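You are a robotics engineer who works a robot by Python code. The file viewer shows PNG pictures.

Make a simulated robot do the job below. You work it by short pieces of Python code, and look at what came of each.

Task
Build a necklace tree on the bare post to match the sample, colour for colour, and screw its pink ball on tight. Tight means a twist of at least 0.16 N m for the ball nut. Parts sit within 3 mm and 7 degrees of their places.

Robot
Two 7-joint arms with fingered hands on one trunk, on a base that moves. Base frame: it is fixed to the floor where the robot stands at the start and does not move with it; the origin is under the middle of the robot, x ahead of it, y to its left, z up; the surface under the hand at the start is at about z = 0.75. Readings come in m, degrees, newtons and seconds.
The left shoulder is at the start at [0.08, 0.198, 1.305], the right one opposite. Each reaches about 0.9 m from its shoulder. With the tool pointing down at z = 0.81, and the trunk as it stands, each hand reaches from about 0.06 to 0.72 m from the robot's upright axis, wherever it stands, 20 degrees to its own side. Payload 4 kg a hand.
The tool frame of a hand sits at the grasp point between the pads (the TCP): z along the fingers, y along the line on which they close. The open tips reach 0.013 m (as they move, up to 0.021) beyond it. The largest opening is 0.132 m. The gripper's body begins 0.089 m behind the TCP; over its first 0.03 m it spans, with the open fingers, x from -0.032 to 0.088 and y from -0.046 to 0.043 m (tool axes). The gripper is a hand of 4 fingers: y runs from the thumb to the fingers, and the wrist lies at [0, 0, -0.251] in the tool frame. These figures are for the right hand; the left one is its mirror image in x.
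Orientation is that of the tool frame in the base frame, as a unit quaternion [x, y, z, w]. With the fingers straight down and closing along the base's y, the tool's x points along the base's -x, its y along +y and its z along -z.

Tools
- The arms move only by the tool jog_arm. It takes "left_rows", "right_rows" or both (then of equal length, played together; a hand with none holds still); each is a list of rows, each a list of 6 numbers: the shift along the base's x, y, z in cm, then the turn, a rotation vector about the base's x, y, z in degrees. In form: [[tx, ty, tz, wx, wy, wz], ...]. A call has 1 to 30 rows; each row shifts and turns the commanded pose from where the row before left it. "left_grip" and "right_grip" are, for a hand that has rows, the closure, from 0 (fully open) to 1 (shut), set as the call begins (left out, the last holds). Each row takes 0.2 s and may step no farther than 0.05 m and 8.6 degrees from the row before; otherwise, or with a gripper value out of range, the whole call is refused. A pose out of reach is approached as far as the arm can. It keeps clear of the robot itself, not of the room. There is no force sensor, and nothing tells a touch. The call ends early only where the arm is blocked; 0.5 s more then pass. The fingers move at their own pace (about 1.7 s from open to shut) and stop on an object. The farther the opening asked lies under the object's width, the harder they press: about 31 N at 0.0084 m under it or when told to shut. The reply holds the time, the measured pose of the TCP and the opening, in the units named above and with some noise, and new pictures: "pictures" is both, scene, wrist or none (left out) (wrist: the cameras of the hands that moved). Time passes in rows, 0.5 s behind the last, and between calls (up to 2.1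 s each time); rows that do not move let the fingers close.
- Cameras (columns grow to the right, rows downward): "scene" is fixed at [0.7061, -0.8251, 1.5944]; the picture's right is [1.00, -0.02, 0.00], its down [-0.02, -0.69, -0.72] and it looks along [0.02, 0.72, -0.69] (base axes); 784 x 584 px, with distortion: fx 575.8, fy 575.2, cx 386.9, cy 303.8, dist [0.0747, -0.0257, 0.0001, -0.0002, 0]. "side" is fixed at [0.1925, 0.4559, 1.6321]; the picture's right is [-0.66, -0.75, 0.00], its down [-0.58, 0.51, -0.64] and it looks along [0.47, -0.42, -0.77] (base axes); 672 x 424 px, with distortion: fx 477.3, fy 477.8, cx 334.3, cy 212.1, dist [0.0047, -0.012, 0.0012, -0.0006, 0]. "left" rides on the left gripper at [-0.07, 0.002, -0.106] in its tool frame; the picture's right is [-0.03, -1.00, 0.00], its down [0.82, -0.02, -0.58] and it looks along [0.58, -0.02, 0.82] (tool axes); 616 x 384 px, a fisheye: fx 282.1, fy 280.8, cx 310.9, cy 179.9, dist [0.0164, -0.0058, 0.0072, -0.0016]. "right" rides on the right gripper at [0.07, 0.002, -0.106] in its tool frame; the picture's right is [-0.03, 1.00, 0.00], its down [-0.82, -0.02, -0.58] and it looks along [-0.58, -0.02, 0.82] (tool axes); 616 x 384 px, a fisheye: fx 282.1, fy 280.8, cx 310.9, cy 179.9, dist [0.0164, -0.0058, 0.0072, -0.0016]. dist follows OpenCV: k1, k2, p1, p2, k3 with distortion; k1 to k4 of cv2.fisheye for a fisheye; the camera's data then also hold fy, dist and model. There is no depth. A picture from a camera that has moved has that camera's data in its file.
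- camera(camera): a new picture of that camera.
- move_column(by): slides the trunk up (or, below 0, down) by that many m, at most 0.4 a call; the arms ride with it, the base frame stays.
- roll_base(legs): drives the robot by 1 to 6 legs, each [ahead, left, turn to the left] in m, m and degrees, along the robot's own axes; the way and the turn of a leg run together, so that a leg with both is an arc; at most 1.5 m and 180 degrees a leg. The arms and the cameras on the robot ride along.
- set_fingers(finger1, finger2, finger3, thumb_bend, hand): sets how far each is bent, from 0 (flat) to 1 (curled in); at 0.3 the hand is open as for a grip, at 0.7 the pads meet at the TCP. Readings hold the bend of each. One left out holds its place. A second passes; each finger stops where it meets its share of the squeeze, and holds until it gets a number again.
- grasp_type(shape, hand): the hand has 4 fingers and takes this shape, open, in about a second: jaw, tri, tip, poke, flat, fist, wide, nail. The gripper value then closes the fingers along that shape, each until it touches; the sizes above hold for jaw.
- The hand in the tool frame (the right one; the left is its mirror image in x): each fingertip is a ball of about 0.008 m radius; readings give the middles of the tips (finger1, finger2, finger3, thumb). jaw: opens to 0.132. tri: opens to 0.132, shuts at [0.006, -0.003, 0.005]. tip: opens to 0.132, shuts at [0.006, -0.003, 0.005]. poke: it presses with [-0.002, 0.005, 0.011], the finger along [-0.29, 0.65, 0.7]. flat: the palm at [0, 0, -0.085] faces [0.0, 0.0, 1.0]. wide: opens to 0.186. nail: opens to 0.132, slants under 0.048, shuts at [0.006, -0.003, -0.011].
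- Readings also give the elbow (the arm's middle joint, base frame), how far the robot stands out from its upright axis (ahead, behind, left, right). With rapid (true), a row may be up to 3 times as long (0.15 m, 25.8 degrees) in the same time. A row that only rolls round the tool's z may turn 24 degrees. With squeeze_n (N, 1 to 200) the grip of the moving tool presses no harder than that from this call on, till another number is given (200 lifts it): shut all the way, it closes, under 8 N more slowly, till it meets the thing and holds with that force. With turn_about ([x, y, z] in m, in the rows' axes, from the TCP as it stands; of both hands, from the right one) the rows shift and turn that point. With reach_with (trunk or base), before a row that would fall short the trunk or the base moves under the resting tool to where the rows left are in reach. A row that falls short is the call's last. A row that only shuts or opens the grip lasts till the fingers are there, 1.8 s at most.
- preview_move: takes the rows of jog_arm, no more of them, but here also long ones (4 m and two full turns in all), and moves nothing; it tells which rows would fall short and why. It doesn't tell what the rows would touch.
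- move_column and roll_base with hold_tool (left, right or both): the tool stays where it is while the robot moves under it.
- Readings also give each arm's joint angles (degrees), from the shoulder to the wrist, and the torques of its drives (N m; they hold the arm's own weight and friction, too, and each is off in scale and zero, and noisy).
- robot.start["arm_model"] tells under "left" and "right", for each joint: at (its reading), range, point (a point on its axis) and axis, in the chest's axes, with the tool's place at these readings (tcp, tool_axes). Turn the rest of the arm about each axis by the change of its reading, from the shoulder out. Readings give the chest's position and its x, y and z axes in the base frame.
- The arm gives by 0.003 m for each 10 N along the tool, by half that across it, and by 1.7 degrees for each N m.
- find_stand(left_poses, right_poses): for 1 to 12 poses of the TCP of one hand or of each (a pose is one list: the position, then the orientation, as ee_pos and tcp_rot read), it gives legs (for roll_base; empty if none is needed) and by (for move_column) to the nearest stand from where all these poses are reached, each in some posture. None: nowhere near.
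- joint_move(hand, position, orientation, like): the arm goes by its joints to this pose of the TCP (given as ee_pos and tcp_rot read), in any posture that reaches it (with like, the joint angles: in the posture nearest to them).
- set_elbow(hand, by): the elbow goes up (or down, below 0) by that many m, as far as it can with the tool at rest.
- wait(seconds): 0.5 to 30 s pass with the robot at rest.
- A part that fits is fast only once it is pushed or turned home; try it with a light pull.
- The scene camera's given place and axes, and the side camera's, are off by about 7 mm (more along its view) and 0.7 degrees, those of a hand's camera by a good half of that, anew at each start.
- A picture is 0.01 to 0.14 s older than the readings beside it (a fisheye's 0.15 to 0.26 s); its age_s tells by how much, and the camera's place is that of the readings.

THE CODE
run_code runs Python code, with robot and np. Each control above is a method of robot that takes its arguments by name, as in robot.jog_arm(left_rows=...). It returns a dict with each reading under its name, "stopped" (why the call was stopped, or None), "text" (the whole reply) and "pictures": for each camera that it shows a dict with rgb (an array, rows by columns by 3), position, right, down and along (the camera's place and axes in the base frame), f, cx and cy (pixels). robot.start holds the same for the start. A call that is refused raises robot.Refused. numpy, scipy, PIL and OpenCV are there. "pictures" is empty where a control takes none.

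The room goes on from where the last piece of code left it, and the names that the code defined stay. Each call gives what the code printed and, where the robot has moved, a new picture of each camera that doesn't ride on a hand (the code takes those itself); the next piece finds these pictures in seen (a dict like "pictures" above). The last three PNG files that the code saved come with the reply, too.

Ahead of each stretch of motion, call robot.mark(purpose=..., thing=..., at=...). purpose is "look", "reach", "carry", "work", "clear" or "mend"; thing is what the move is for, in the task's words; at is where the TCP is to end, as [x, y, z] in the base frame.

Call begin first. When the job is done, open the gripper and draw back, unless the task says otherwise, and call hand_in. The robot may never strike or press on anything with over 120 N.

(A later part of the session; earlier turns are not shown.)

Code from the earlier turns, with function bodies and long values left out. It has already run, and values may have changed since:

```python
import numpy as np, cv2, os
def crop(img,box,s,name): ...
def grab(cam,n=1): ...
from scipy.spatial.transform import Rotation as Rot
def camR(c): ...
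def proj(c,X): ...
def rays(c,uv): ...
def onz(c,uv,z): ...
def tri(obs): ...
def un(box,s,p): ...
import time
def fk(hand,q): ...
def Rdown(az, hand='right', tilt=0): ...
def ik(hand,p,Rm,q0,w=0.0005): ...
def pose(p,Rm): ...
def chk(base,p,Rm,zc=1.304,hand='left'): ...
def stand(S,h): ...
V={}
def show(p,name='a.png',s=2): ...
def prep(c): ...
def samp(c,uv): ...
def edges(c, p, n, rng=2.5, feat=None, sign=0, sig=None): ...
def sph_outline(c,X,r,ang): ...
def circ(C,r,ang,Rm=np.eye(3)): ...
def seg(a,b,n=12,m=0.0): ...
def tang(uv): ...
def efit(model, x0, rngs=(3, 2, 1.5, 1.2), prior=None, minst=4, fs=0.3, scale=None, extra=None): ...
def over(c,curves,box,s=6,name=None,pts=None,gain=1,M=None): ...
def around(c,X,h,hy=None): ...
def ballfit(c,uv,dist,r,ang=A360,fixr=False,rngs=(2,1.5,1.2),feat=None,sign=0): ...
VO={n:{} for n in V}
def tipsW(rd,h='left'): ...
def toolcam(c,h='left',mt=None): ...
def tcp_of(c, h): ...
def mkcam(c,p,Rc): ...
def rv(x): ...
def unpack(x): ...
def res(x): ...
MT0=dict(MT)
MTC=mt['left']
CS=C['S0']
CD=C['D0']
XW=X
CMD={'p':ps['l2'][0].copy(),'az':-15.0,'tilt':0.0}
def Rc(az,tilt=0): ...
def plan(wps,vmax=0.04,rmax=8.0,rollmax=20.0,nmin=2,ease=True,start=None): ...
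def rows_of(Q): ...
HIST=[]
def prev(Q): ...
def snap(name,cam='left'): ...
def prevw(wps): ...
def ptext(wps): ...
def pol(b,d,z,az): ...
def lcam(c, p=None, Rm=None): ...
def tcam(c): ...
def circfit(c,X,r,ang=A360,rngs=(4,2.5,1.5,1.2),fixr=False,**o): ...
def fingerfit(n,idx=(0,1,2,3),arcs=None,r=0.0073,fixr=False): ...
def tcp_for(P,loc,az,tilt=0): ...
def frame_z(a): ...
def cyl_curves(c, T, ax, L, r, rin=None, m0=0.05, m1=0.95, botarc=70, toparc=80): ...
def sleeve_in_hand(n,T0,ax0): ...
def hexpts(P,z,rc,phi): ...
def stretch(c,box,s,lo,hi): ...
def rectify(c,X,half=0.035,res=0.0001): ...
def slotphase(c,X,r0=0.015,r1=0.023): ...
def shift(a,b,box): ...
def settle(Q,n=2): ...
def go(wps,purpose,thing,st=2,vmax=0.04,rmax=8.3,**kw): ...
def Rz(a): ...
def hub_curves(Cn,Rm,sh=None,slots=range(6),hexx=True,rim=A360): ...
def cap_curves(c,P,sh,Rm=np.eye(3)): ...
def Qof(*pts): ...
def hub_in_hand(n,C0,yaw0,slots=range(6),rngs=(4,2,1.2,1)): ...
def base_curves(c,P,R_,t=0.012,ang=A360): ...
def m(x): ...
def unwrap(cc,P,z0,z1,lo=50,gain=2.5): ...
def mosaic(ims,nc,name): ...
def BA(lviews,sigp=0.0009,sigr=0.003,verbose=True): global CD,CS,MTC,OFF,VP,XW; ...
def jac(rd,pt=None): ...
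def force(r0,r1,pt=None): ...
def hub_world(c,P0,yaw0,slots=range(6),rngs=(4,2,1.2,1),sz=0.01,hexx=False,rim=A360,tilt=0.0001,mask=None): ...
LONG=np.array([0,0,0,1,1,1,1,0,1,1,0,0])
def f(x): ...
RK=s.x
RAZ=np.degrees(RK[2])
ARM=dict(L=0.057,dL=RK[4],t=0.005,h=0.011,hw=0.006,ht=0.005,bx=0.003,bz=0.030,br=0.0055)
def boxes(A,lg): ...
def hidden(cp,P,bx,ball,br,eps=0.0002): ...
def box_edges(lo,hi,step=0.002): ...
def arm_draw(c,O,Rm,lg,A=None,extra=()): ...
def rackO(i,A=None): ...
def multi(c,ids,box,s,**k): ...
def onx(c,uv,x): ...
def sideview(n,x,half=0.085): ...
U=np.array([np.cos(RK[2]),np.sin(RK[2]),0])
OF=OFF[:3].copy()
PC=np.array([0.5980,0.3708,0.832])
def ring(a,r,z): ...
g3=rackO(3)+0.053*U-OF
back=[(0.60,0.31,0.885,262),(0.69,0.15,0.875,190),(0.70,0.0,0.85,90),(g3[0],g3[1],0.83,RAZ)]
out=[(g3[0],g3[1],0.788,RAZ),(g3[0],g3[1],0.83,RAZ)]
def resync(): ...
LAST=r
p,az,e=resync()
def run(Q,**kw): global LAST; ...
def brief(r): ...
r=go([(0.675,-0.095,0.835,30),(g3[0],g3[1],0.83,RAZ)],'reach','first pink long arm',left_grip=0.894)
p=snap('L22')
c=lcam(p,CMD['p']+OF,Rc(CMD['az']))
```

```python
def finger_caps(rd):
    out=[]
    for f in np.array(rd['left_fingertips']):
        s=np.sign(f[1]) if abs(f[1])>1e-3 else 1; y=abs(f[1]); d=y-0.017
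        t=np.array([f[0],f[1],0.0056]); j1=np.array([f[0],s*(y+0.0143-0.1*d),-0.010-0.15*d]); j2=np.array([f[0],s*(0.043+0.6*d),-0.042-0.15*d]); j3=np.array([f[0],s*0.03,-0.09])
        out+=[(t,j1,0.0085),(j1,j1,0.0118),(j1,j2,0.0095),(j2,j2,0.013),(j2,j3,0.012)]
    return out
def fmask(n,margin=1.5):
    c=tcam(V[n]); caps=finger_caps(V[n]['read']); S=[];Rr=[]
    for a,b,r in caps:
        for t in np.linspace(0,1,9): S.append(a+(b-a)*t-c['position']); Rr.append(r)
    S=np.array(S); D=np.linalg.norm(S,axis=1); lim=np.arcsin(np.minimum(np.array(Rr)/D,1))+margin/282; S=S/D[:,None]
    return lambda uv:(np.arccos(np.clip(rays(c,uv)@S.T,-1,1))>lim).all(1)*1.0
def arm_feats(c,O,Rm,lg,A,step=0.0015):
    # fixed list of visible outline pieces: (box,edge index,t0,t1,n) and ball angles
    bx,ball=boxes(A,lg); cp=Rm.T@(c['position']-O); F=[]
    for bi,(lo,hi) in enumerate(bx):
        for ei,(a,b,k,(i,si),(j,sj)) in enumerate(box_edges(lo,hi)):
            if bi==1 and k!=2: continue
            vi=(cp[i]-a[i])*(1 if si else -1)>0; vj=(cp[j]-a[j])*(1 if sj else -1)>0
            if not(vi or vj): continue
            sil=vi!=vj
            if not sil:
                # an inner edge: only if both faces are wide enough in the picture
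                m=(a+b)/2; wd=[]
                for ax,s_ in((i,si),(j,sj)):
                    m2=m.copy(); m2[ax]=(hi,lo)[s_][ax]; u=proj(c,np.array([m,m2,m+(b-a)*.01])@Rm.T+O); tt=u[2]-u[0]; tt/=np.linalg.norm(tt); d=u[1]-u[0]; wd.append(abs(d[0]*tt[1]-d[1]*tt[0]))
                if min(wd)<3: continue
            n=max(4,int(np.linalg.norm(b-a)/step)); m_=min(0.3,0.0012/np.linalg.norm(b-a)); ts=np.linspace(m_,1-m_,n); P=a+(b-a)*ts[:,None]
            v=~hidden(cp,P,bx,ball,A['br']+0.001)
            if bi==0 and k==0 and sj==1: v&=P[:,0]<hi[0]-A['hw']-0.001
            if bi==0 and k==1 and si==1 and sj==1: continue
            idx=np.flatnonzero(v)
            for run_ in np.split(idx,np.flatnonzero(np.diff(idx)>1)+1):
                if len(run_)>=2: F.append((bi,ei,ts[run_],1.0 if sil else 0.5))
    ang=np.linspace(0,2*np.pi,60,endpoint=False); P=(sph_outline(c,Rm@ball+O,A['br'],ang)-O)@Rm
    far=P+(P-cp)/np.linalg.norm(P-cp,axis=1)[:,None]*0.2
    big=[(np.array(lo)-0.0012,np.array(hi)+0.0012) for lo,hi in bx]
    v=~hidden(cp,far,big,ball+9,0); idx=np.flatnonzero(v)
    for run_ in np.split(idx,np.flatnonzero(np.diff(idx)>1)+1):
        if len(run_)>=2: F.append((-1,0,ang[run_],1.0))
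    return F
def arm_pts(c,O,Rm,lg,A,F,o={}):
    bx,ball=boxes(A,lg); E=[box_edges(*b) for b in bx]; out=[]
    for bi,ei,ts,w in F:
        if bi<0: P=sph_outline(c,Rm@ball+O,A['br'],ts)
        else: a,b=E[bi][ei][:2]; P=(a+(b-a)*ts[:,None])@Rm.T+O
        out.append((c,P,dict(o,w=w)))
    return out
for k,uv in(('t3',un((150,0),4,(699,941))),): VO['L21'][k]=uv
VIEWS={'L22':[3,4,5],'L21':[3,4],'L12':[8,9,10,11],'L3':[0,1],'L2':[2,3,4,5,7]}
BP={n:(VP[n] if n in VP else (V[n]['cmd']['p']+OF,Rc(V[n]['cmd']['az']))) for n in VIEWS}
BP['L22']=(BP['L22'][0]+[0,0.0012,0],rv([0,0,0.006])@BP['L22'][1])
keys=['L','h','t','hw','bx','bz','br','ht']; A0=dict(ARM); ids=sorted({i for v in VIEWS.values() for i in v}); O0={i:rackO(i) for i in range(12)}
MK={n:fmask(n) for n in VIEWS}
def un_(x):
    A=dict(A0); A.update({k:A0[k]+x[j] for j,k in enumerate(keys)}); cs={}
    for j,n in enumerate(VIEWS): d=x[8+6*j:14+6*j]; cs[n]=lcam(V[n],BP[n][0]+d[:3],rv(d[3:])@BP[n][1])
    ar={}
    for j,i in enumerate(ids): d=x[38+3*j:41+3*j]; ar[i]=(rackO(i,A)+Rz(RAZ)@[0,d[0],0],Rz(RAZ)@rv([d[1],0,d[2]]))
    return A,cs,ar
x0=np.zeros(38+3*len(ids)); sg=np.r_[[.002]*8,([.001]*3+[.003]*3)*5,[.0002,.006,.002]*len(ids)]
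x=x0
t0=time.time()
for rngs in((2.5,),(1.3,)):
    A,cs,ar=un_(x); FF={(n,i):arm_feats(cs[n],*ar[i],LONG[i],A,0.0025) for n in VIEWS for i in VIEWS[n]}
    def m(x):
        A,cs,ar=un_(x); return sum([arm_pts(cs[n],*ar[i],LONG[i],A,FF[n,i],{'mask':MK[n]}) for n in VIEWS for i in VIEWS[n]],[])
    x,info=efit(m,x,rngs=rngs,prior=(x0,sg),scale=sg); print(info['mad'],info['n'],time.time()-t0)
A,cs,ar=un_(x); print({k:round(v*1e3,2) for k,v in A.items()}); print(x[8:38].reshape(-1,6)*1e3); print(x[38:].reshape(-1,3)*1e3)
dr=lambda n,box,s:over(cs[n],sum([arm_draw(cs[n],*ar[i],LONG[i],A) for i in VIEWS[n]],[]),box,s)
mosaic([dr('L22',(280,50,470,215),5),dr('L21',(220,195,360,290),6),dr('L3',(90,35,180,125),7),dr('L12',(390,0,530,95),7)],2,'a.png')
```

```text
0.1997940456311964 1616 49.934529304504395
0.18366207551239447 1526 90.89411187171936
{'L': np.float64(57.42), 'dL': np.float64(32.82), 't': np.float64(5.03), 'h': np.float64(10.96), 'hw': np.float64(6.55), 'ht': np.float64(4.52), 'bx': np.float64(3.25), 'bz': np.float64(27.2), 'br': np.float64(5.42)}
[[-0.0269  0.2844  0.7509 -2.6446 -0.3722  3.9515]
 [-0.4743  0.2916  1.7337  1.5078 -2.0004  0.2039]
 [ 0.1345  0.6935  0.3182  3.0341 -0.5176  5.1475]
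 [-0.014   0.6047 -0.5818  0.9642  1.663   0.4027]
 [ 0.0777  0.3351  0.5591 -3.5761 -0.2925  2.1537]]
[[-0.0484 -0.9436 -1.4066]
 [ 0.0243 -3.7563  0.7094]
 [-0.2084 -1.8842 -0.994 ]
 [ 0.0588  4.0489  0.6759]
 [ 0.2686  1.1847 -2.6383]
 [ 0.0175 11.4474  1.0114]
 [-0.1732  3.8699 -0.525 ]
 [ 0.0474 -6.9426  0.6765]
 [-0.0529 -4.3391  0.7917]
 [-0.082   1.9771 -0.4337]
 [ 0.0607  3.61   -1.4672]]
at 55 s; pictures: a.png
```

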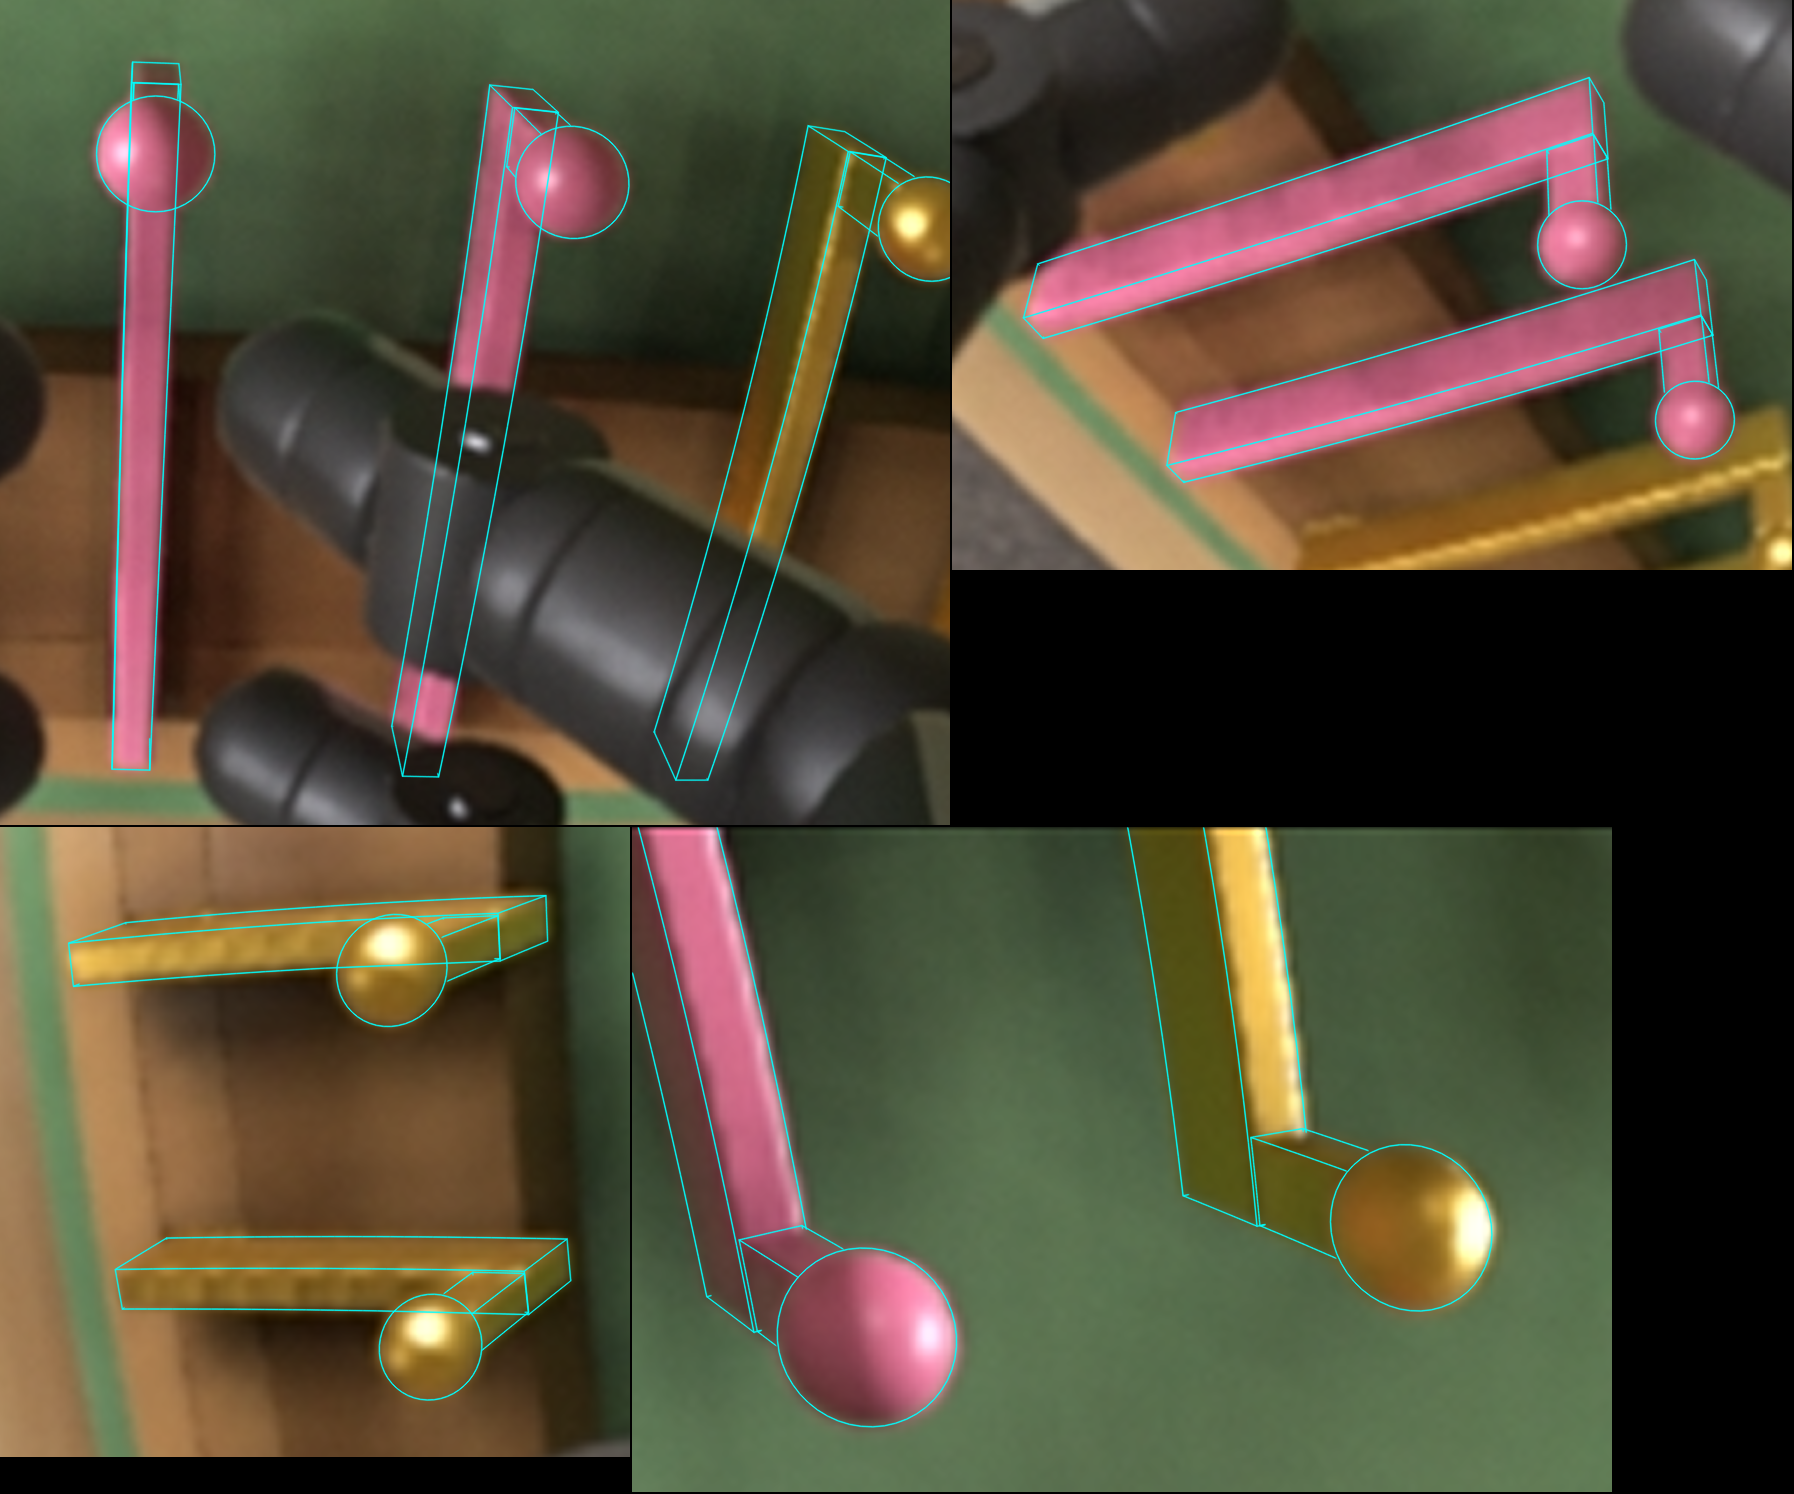

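```python
ARM={k:float(v) for k,v in A.items()}; ARM['ht']=0.005; ARM['t']=0.005
Xt,e=tri([(cs['L21'],un((150,0),4,(160,335))),(cs['L3'],un((85,10),8,(612,118)))]); print('rack top corner',Xt,np.round(e,1))
print('rack foot',tri([(cs['L21'],un((150,0),4,(191,313))),(cs['L3'],un((85,10),8,(680,108)))])[0],'blade bottom',rackO(3)[2])
for z in(0.774,0.775,0.776):
    print(z,[((onz(cs['L22'],un((280,50),5,uv),z)[0]-ar[3][0])@U*1e3).round(1) for uv in((60,640),(60,717))],[((onz(cs['L3'],un((90,35),7,uv),z)[0]-ar[0][0])@U*1e3).round(1) for uv in((205,60),(120,60))])
RN=np.diag([-1.,1,-1])
def arm_in_tool(n,x0,lg,sg=(.003,.003,.003,.03,.02,.03),rngs=(5,2.5,1.3),c=None,quiet=False,mask2=None):
    # x: root point in the tool frame, then roll, pitch, yaw about the arm's own axes (turned about the grip)
    c=c or tcam(V[n]); mk=fmask(n); x0=np.array(x0,float); x=x0.copy()
    if mask2 is not None: mk0=mk; mk=lambda uv:mk0(uv)*mask2(uv)
    for rng in rngs:
        F=arm_feats(c,x[:3],RN@rv(x[3:]),lg,ARM)
        x,info=efit(lambda x:arm_pts(c,x[:3],RN@rv(x[3:]),lg,ARM,F,{'mask':mk}),x,rngs=(rng,),prior=(x0,np.array(sg)),scale=[1e-3]*3+[.02]*3)
    if not quiet: print(n,'root',(x[:3]*1e3).round(2),'roll,pitch,yaw',np.degrees(x[3:]).round(2),'mad %.2f'%info['mad'],'n',info['n'])
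    return x,info
def draw_arm(n,x,lg,box=(250,40,370,270),s=5,M=None,extra=[]):
    c=tcam(V[n]); return over(c,arm_draw(c,x[:3],RN@rv(x[3:]),lg)+extra,box,s,M=M)
cam=cs['L22']; Rt=camR(cam).T@MTC[1]; pt=cam['position']-Rt@MTC[0]
x0=np.r_[Rt.T@(ar[3][0]-pt),Rot.from_matrix(RN.T@Rt.T@ar[3][1]).as_rotvec()]; print(x0*1e3)
xa,info=arm_in_tool('L22',x0,1,sg=(.002,.002,.001,.01,.004,.02))
WANT=np.array([0.053,0.0002,0.0131])
def to_grasp(xa,want=WANT):
    Rm=Rc(CMD['az']); az=CMD['az']+np.degrees(xa[5]); root=CMD['p']+Rm@xa[:3]
    return (*(root-Rc(az)@want),az)
w=to_grasp(xa); print(w)
r=go([(w[0],w[1],w[2]+0.022,w[3]),w],'reach','first pink long arm',vmax=0.012)
p=snap('L23'); xb,info=arm_in_tool('L23',np.r_[WANT,xa[3],xa[4],0],1,sg=(.002,.002,.002,.01,.004,.02))
print(force(V['L22']['read'],r))
mosaic([draw_arm('L23',xb,1,(190,40,430,270),5,info['M'])],1,'a.png')
```

```text
rack top corner [0.6134 0.0148 0.7425] [[-0.4  0.1]
 [ 0.3  0.1]]
rack foot [0.6189 0.0155 0.7369] blade bottom 0.7763145257811246
0.774 [np.float64(11.5), np.float64(-1.9)] [np.float64(10.7), np.float64(-2.2)]
0.775 [np.float64(12.1), np.float64(-1.1)] [np.float64(11.4), np.float64(-1.4)]
0.776 [np.float64(12.8), np.float64(-0.3)] [np.float64(12.2), np.float64(-0.5)]
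[53.2953 -0.7461 54.6144  6.7166  0.1059 -9.2758]
L22 root [53.1  -0.76 54.41] roll,pitch,yaw [ 0.88 -0.19 -0.38] mad 0.18 n 157
(np.float64(0.6442150596027415), np.float64(-0.11912116100418776), np.float64(0.7886912033312459), np.float64(4.735940507247683))
8 rows t 56.8  cmd [ 0.6442 -0.1191  0.7887] az 4.7 err [1.  2.4 0.1] [ 0.23 -0.11  0.08] w 0.0144 q [8, -30, 33, 103, 131, 133, -127]
L23 root [53.95 -0.71 13.21] roll,pitch,yaw [ 0.28 -0.08 -0.07] mad 0.14 n 150
[ 0.3865 -0.456   0.9256]
at 57 s; pictures: scene, side, a.png
```

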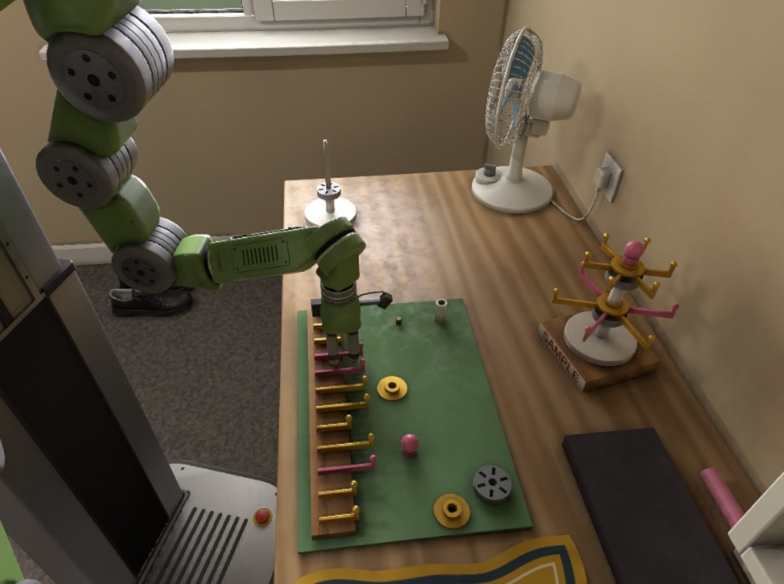

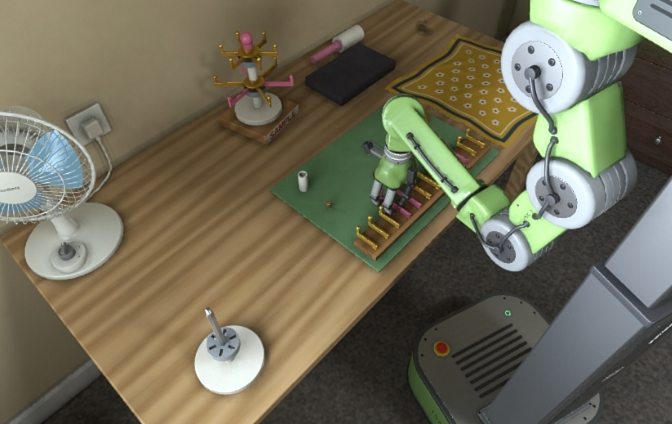

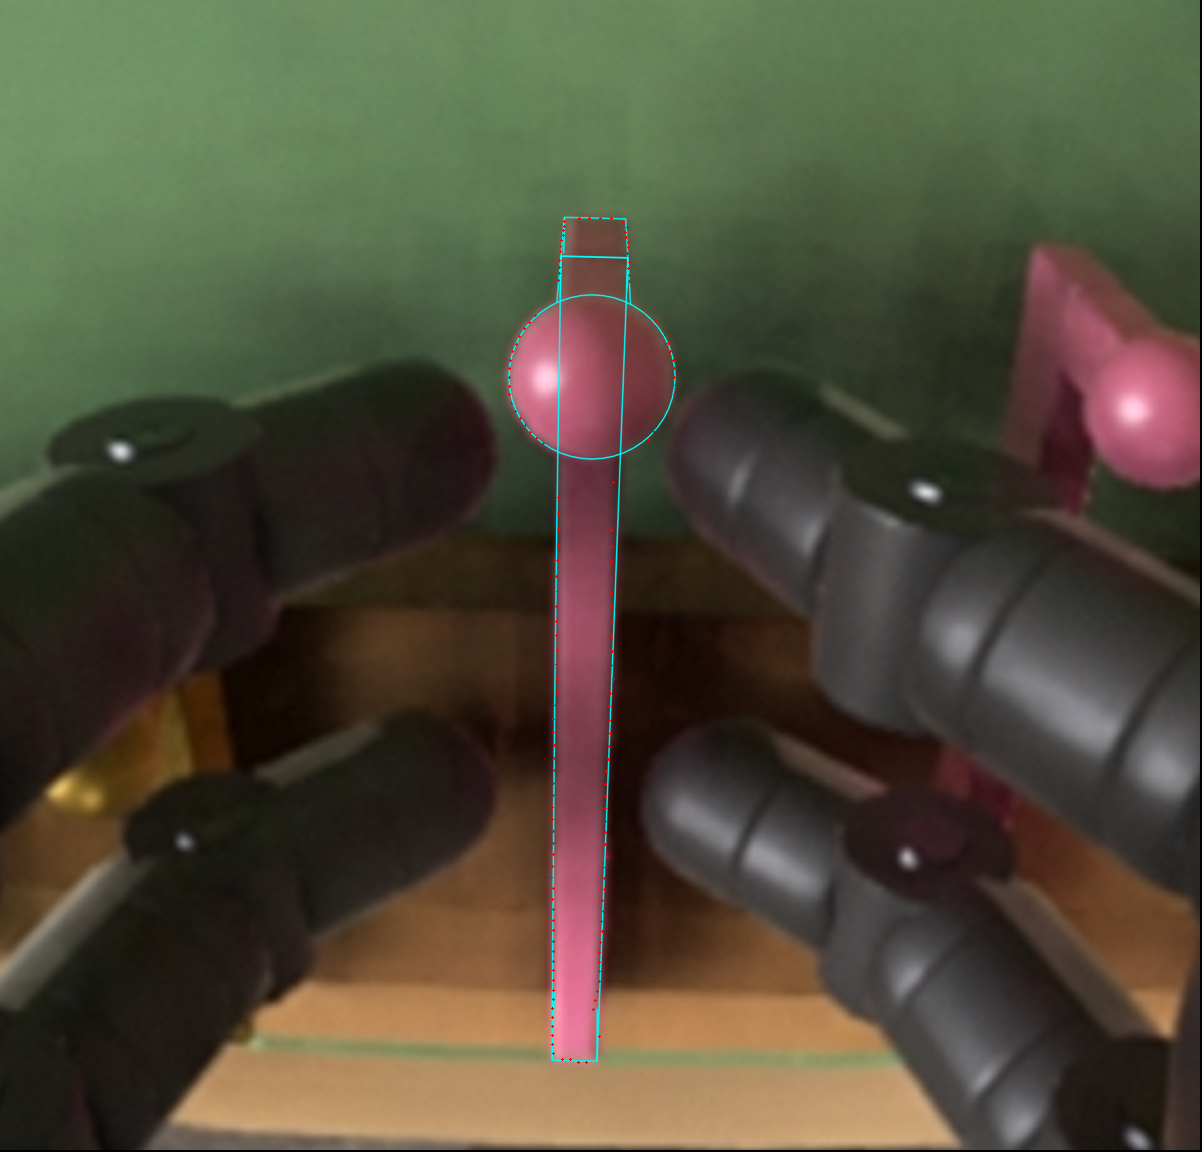

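```python
WANT=np.array([0.053,0.0004,0.0138])
w=to_grasp(np.r_[xb[:5],0],np.array([xb[0],0.0004,0.0138]))
robot.mark(purpose='reach',thing='first pink long arm',at=list(w[:3]))
r=run(Qof(w,w,w,w),left_grip=1.0,squeeze_n=20); print(r['left_fingertips'])
p=snap('L24'); xc,info=arm_in_tool('L24',np.r_[xb[0],WANT[1:],xb[3:]],1,sg=(.002,.002,.002,.03,.01,.02)); print(force(V['L22']['read'],r))
im1=draw_arm('L24',xc,1,M=info['M'])
g=CMD['p'].copy()
r=go([(g[0],g[1],g[2]+0.04)],'carry','first pink long arm',vmax=0.01)
p=snap('L25'); xd,info=arm_in_tool('L25',xc,1,sg=(.002,.002,.002,.03,.01,.02)); print(force(V['L22']['read'],r))
s_=snap('S25','scene'); d_=snap('D25','side'); cS=mkcam(s_,CS['position'],camR(CS)); cD=mkcam(d_,CD['position'],camR(CD))
root=CMD['p']+OF+Rc(CMD['az'])@xd[:3]
mosaic([im1,draw_arm('L25',xd,1,M=info['M'])],2,'a.png')
mosaic([over(cS,[],around(cS,root+[0.01,0,-.005],30,22),14,gain=1.3),over(cD,[],around(cD,root+[0.01,0,-.005],30,22),14)],2,'b.png')
```

```text
t 58.1  cmd [ 0.6443 -0.1202  0.7893] az 4.7 err [-0.6  3.   0.4] [ 0.23 -0.11  0.08] w 0.0017 q [8, -31, 33, 103, 131, 133, -127]
[[-0.0177, 0.0085, 0.0036], [0.0174, 0.0076, 0.0052], [0.0178, -0.0067, 0.0054], [-0.0183, -0.0068, 0.0036]]
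L24 root [53.14 -0.21 13.07] roll,pitch,yaw [-0.   -0.03  0.74] mad 0.13 n 95
[-0.0743 -0.2274  0.8961]
9 rows t 60.0  cmd [ 0.6443 -0.1202  0.8293] az 4.7 err [ 0.4  3.2 -0.1] [ 0.35 -0.21  0.08] w 0.0017 q [8, -34, 42, 104, 123, 144, -135]
L25 root [52.81 -0.4  11.99] roll,pitch,yaw [-0.76 -0.49  0.79] mad 0.16 n 100
[ 1.4425 -0.6769 -1.0187]
at 60 s; pictures: scene, side, a.png, b.png
```

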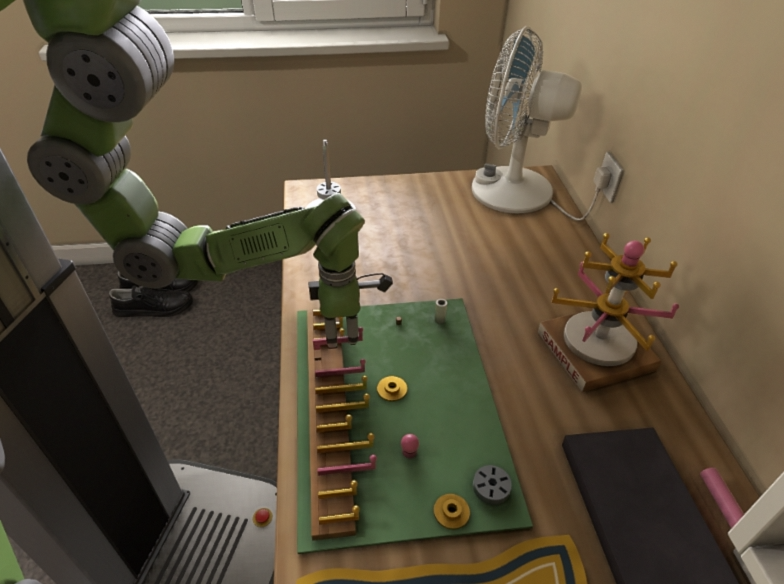

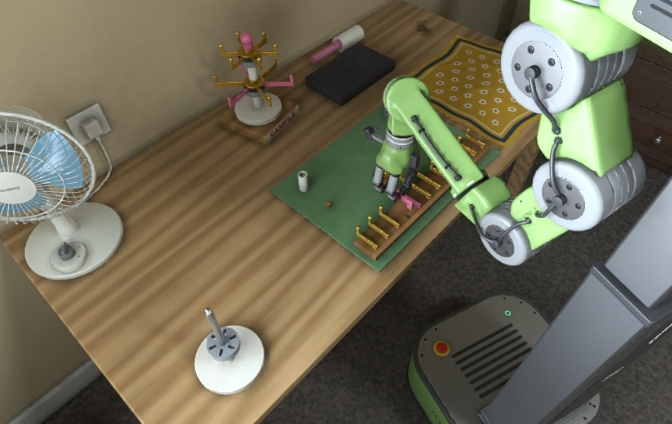

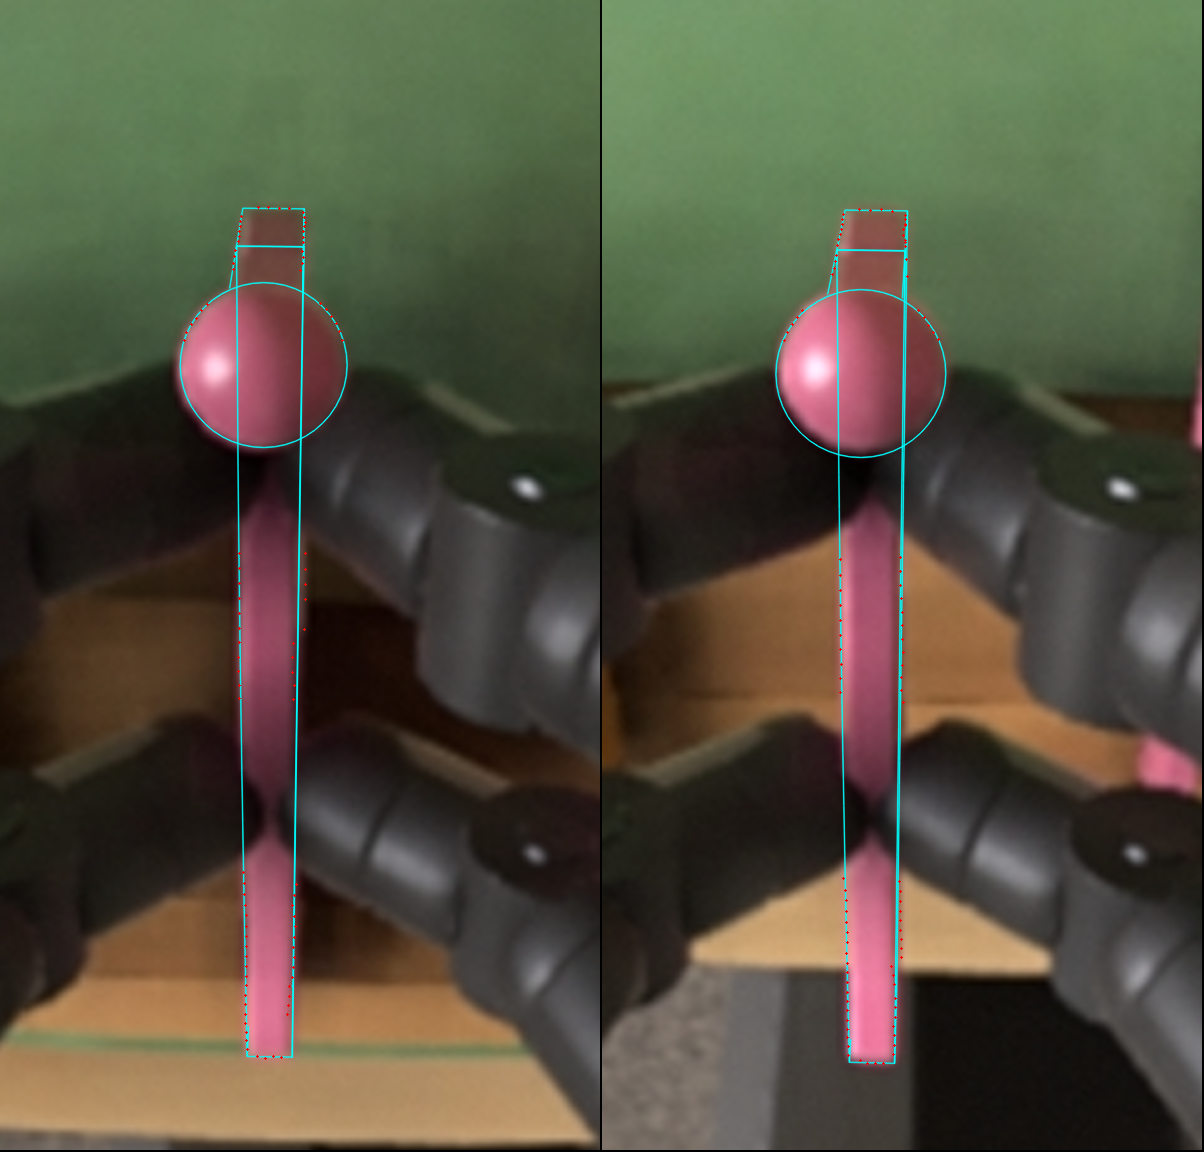

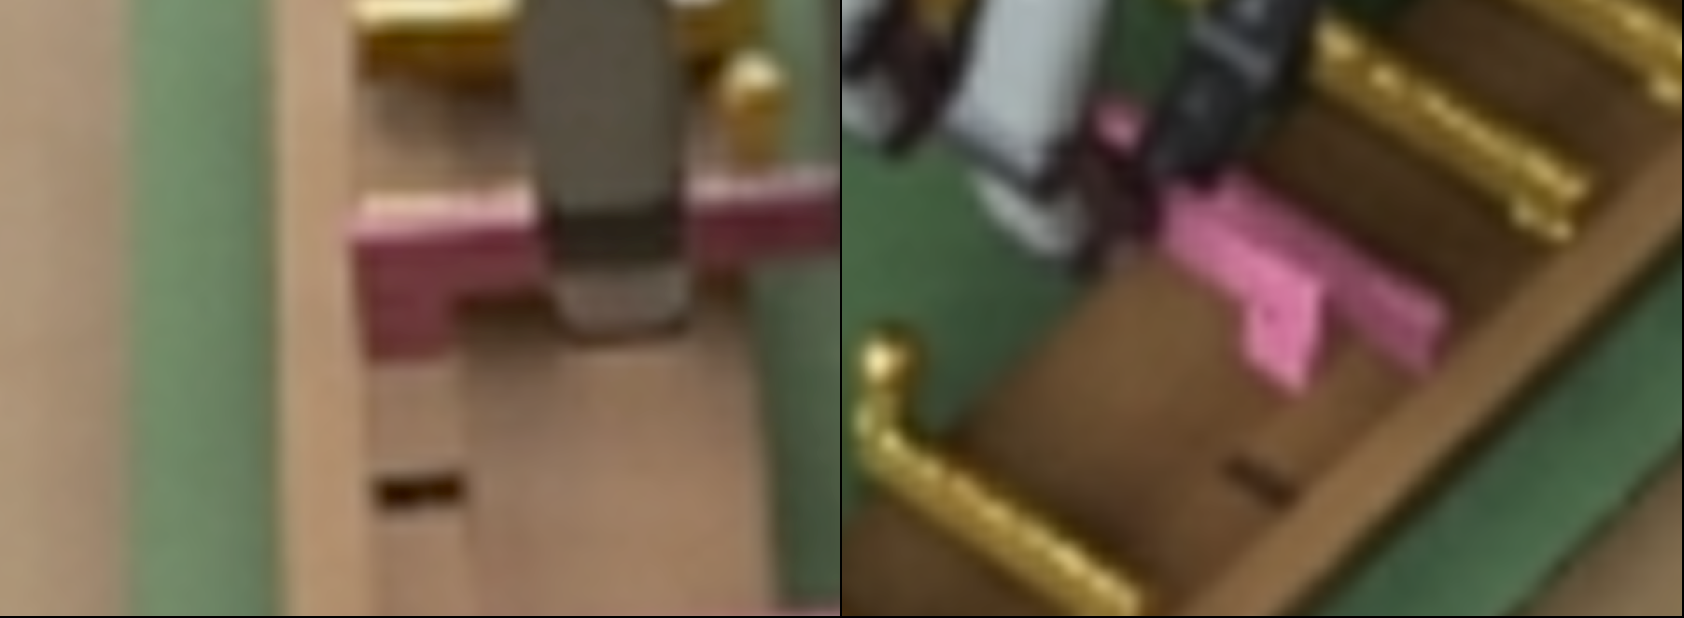

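```python
def arm_pts(c,O,Rm,lg,A,F,o={}):
    bx,ball=boxes(A,lg); E=[box_edges(*b) for b in bx]; out=[]
    for bi,ei,ts,w in F:
        if bi<0: out.append((c,sph_outline(c,Rm@ball+O,A['br'],ts),dict(w=w) if o.get('ballfree',True) else dict(o,w=w)))
        else: a,b=E[bi][ei][:2]; out.append((c,(a+(b-a)*ts[:,None])@Rm.T+O,dict(o,w=w)))
    return out
for n,x0 in(('L23',xb),('L24',xc),('L25',xd)):
    for sgp in(.001,.01,.05):
        x,info=arm_in_tool(n,np.r_[x0[:4],0 if sgp<.005 else x0[4],x0[5]],1,sg=(.002,.002,.002,.03,sgp,.02),rngs=(2,1.3))
        J=info['J']; cov=np.linalg.inv(J.T@J)*0.2**2; tab=x[:3]+RN@rv(x[3:])@[.0061,0,-.013]; print('   sd',(np.sqrt(np.diag(cov))*1e3).round(2),'tab end',(tab*1e3).round(2))
xd=x
def tabbox(tl=0.013): return [((0,-.0025,-tl),(.012,.0025,0))]
Rm=Rc(CMD['az']); O=CMD['p']+OF+[0,0.001,0]+Rm@xd[:3]; RA=Rm@RN@rv(xd[3:])
mosaic([over(cc,arm_draw(cc,O,RA,1,extra=tabbox()),around(cc,O+[0.01,0,-.005],22,18),18,gain=1.3) for cc in(cS,cD)]+[over(cc,[],around(cc,O+[0.01,0,-.005],22,18),18,gain=1.3) for cc in(cS,cD)],2,'b.png')
```

```text
L23 root [53.98 -0.71 13.12] roll,pitch,yaw [ 0.26 -0.01 -0.08] mad 0.14 n 154
   sd [0.06 0.02 0.11 1.2  0.58 0.36] tab end [47.87 -0.66 26.12]
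L23 root [53.96 -0.71 13.16] roll,pitch,yaw [ 0.26 -0.04 -0.08] mad 0.14 n 154
   sd [0.07 0.02 0.12 1.2  1.14 0.36] tab end [47.85 -0.66 26.15]
L23 root [53.96 -0.71 13.15] roll,pitch,yaw [ 0.26 -0.04 -0.08] mad 0.14 n 154
   sd [0.07 0.02 0.12 1.2  1.15 0.36] tab end [47.85 -0.66 26.15]
L24 root [53.09 -0.24 12.8 ] roll,pitch,yaw [-0.12 -0.05  0.74] mad 0.17 n 113
   sd [0.06 0.03 0.12 1.29 0.58 0.43] tab end [46.97 -0.19 25.8 ]
L24 root [52.95 -0.23 12.89] roll,pitch,yaw [-0.15 -0.25  0.72] mad 0.14 n 113
   sd [0.07 0.03 0.1  1.3  1.05 0.44] tab end [46.8  -0.19 25.86]
L24 root [52.95 -0.23 12.89] roll,pitch,yaw [-0.15 -0.25  0.72] mad 0.14 n 113
   sd [0.07 0.03 0.1  1.3  1.07 0.44] tab end [46.79 -0.19 25.87]
L25 root [53.03 -0.3  12.13] roll,pitch,yaw [-0.3   0.02  0.77] mad 0.14 n 120
   sd [0.06 0.03 0.11 1.15 0.57 0.38] tab end [46.93 -0.28 25.13]
L25 root [53.06 -0.3  12.12] roll,pitch,yaw [-0.3   0.06  0.77] mad 0.13 n 120
   sd [0.07 0.03 0.11 1.15 1.07 0.39] tab end [46.97 -0.29 25.12]
L25 root [53.07 -0.3  12.11] roll,pitch,yaw [-0.3   0.08  0.77] mad 0.13 n 120
   sd [0.07 0.03 0.11 1.14 1.07 0.39] tab end [46.99 -0.29 25.12]
at 60 s; pictures: b.png
```

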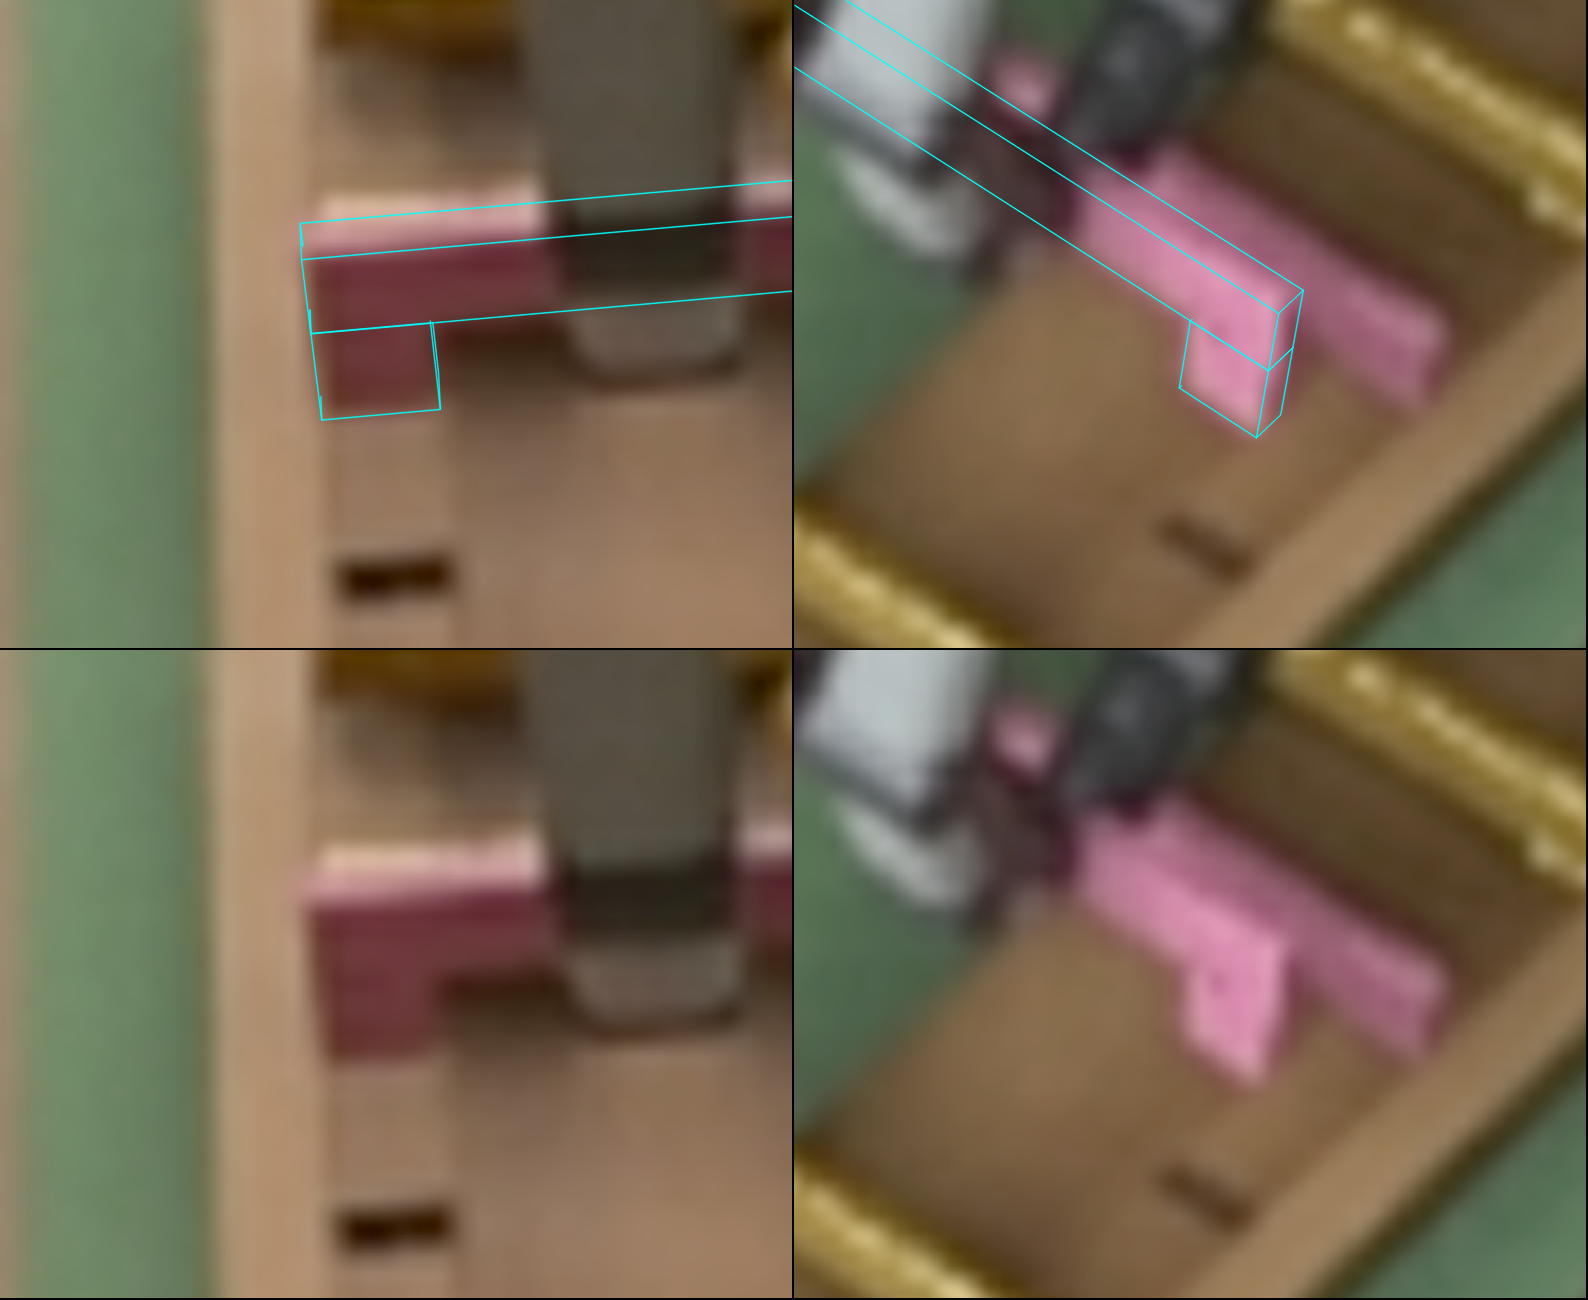

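```python
TL=0.0145; RSL=0.0191; TABX=0.0061
def slot_pose(xa,Pc,slot_az,gap,off=OF):
    az=slot_az-np.degrees(xa[5]); tab=xa[:3]+RN@rv(xa[3:])@[TABX,0,-TL]
    S=np.asarray(Pc)+RSL*np.array([np.cos(np.radians(slot_az)),np.sin(np.radians(slot_az)),0])+[0,0,gap]
    return (*(S-Rc(az)@tab-off),az)
OF=np.array([0,0.002,0.0002])
w=slot_pose(xd,PC,17.0,0.007); print(w)
r=go([(0.675,-0.115,0.85,6),(0.725,-0.02,0.868,12),(0.725,0.25,0.878,16),(w[0]+0.018,w[1]-0.008,0.875,w[3]),w],'carry','first pink long arm',vmax=0.04)
p=snap('L26'); xe,info=arm_in_tool('L26',xd,1,sg=(.001,.001,.001,.02,.01,.02),rngs=(2,1.3))
c=lcam(p,CMD['p']+OF,Rc(CMD['az']))
over(c,hub_curves(PC,Rz(17)),(230,150,380,300),8,'a.png'); show(p,'b.png')
```

```text
(np.float64(0.66155945429677), np.float64(0.3885375807599083), np.float64(0.865436910145627), np.float64(16.225951651535794))
19 rows t 64.6  cmd [0.6616 0.3885 0.8654] az 16.2 err [ 0.8  2.9 -0.7] [ 0.34  0.05 -0.35] w 0.0017 q [75, 25, 43, 27, 141, 117, -173]
L26 root [52.97  0.04 12.59] roll,pitch,yaw [0.02 0.1  0.54] mad 0.28 n 120
at 65 s; pictures: scene, side, a.png, b.png
```

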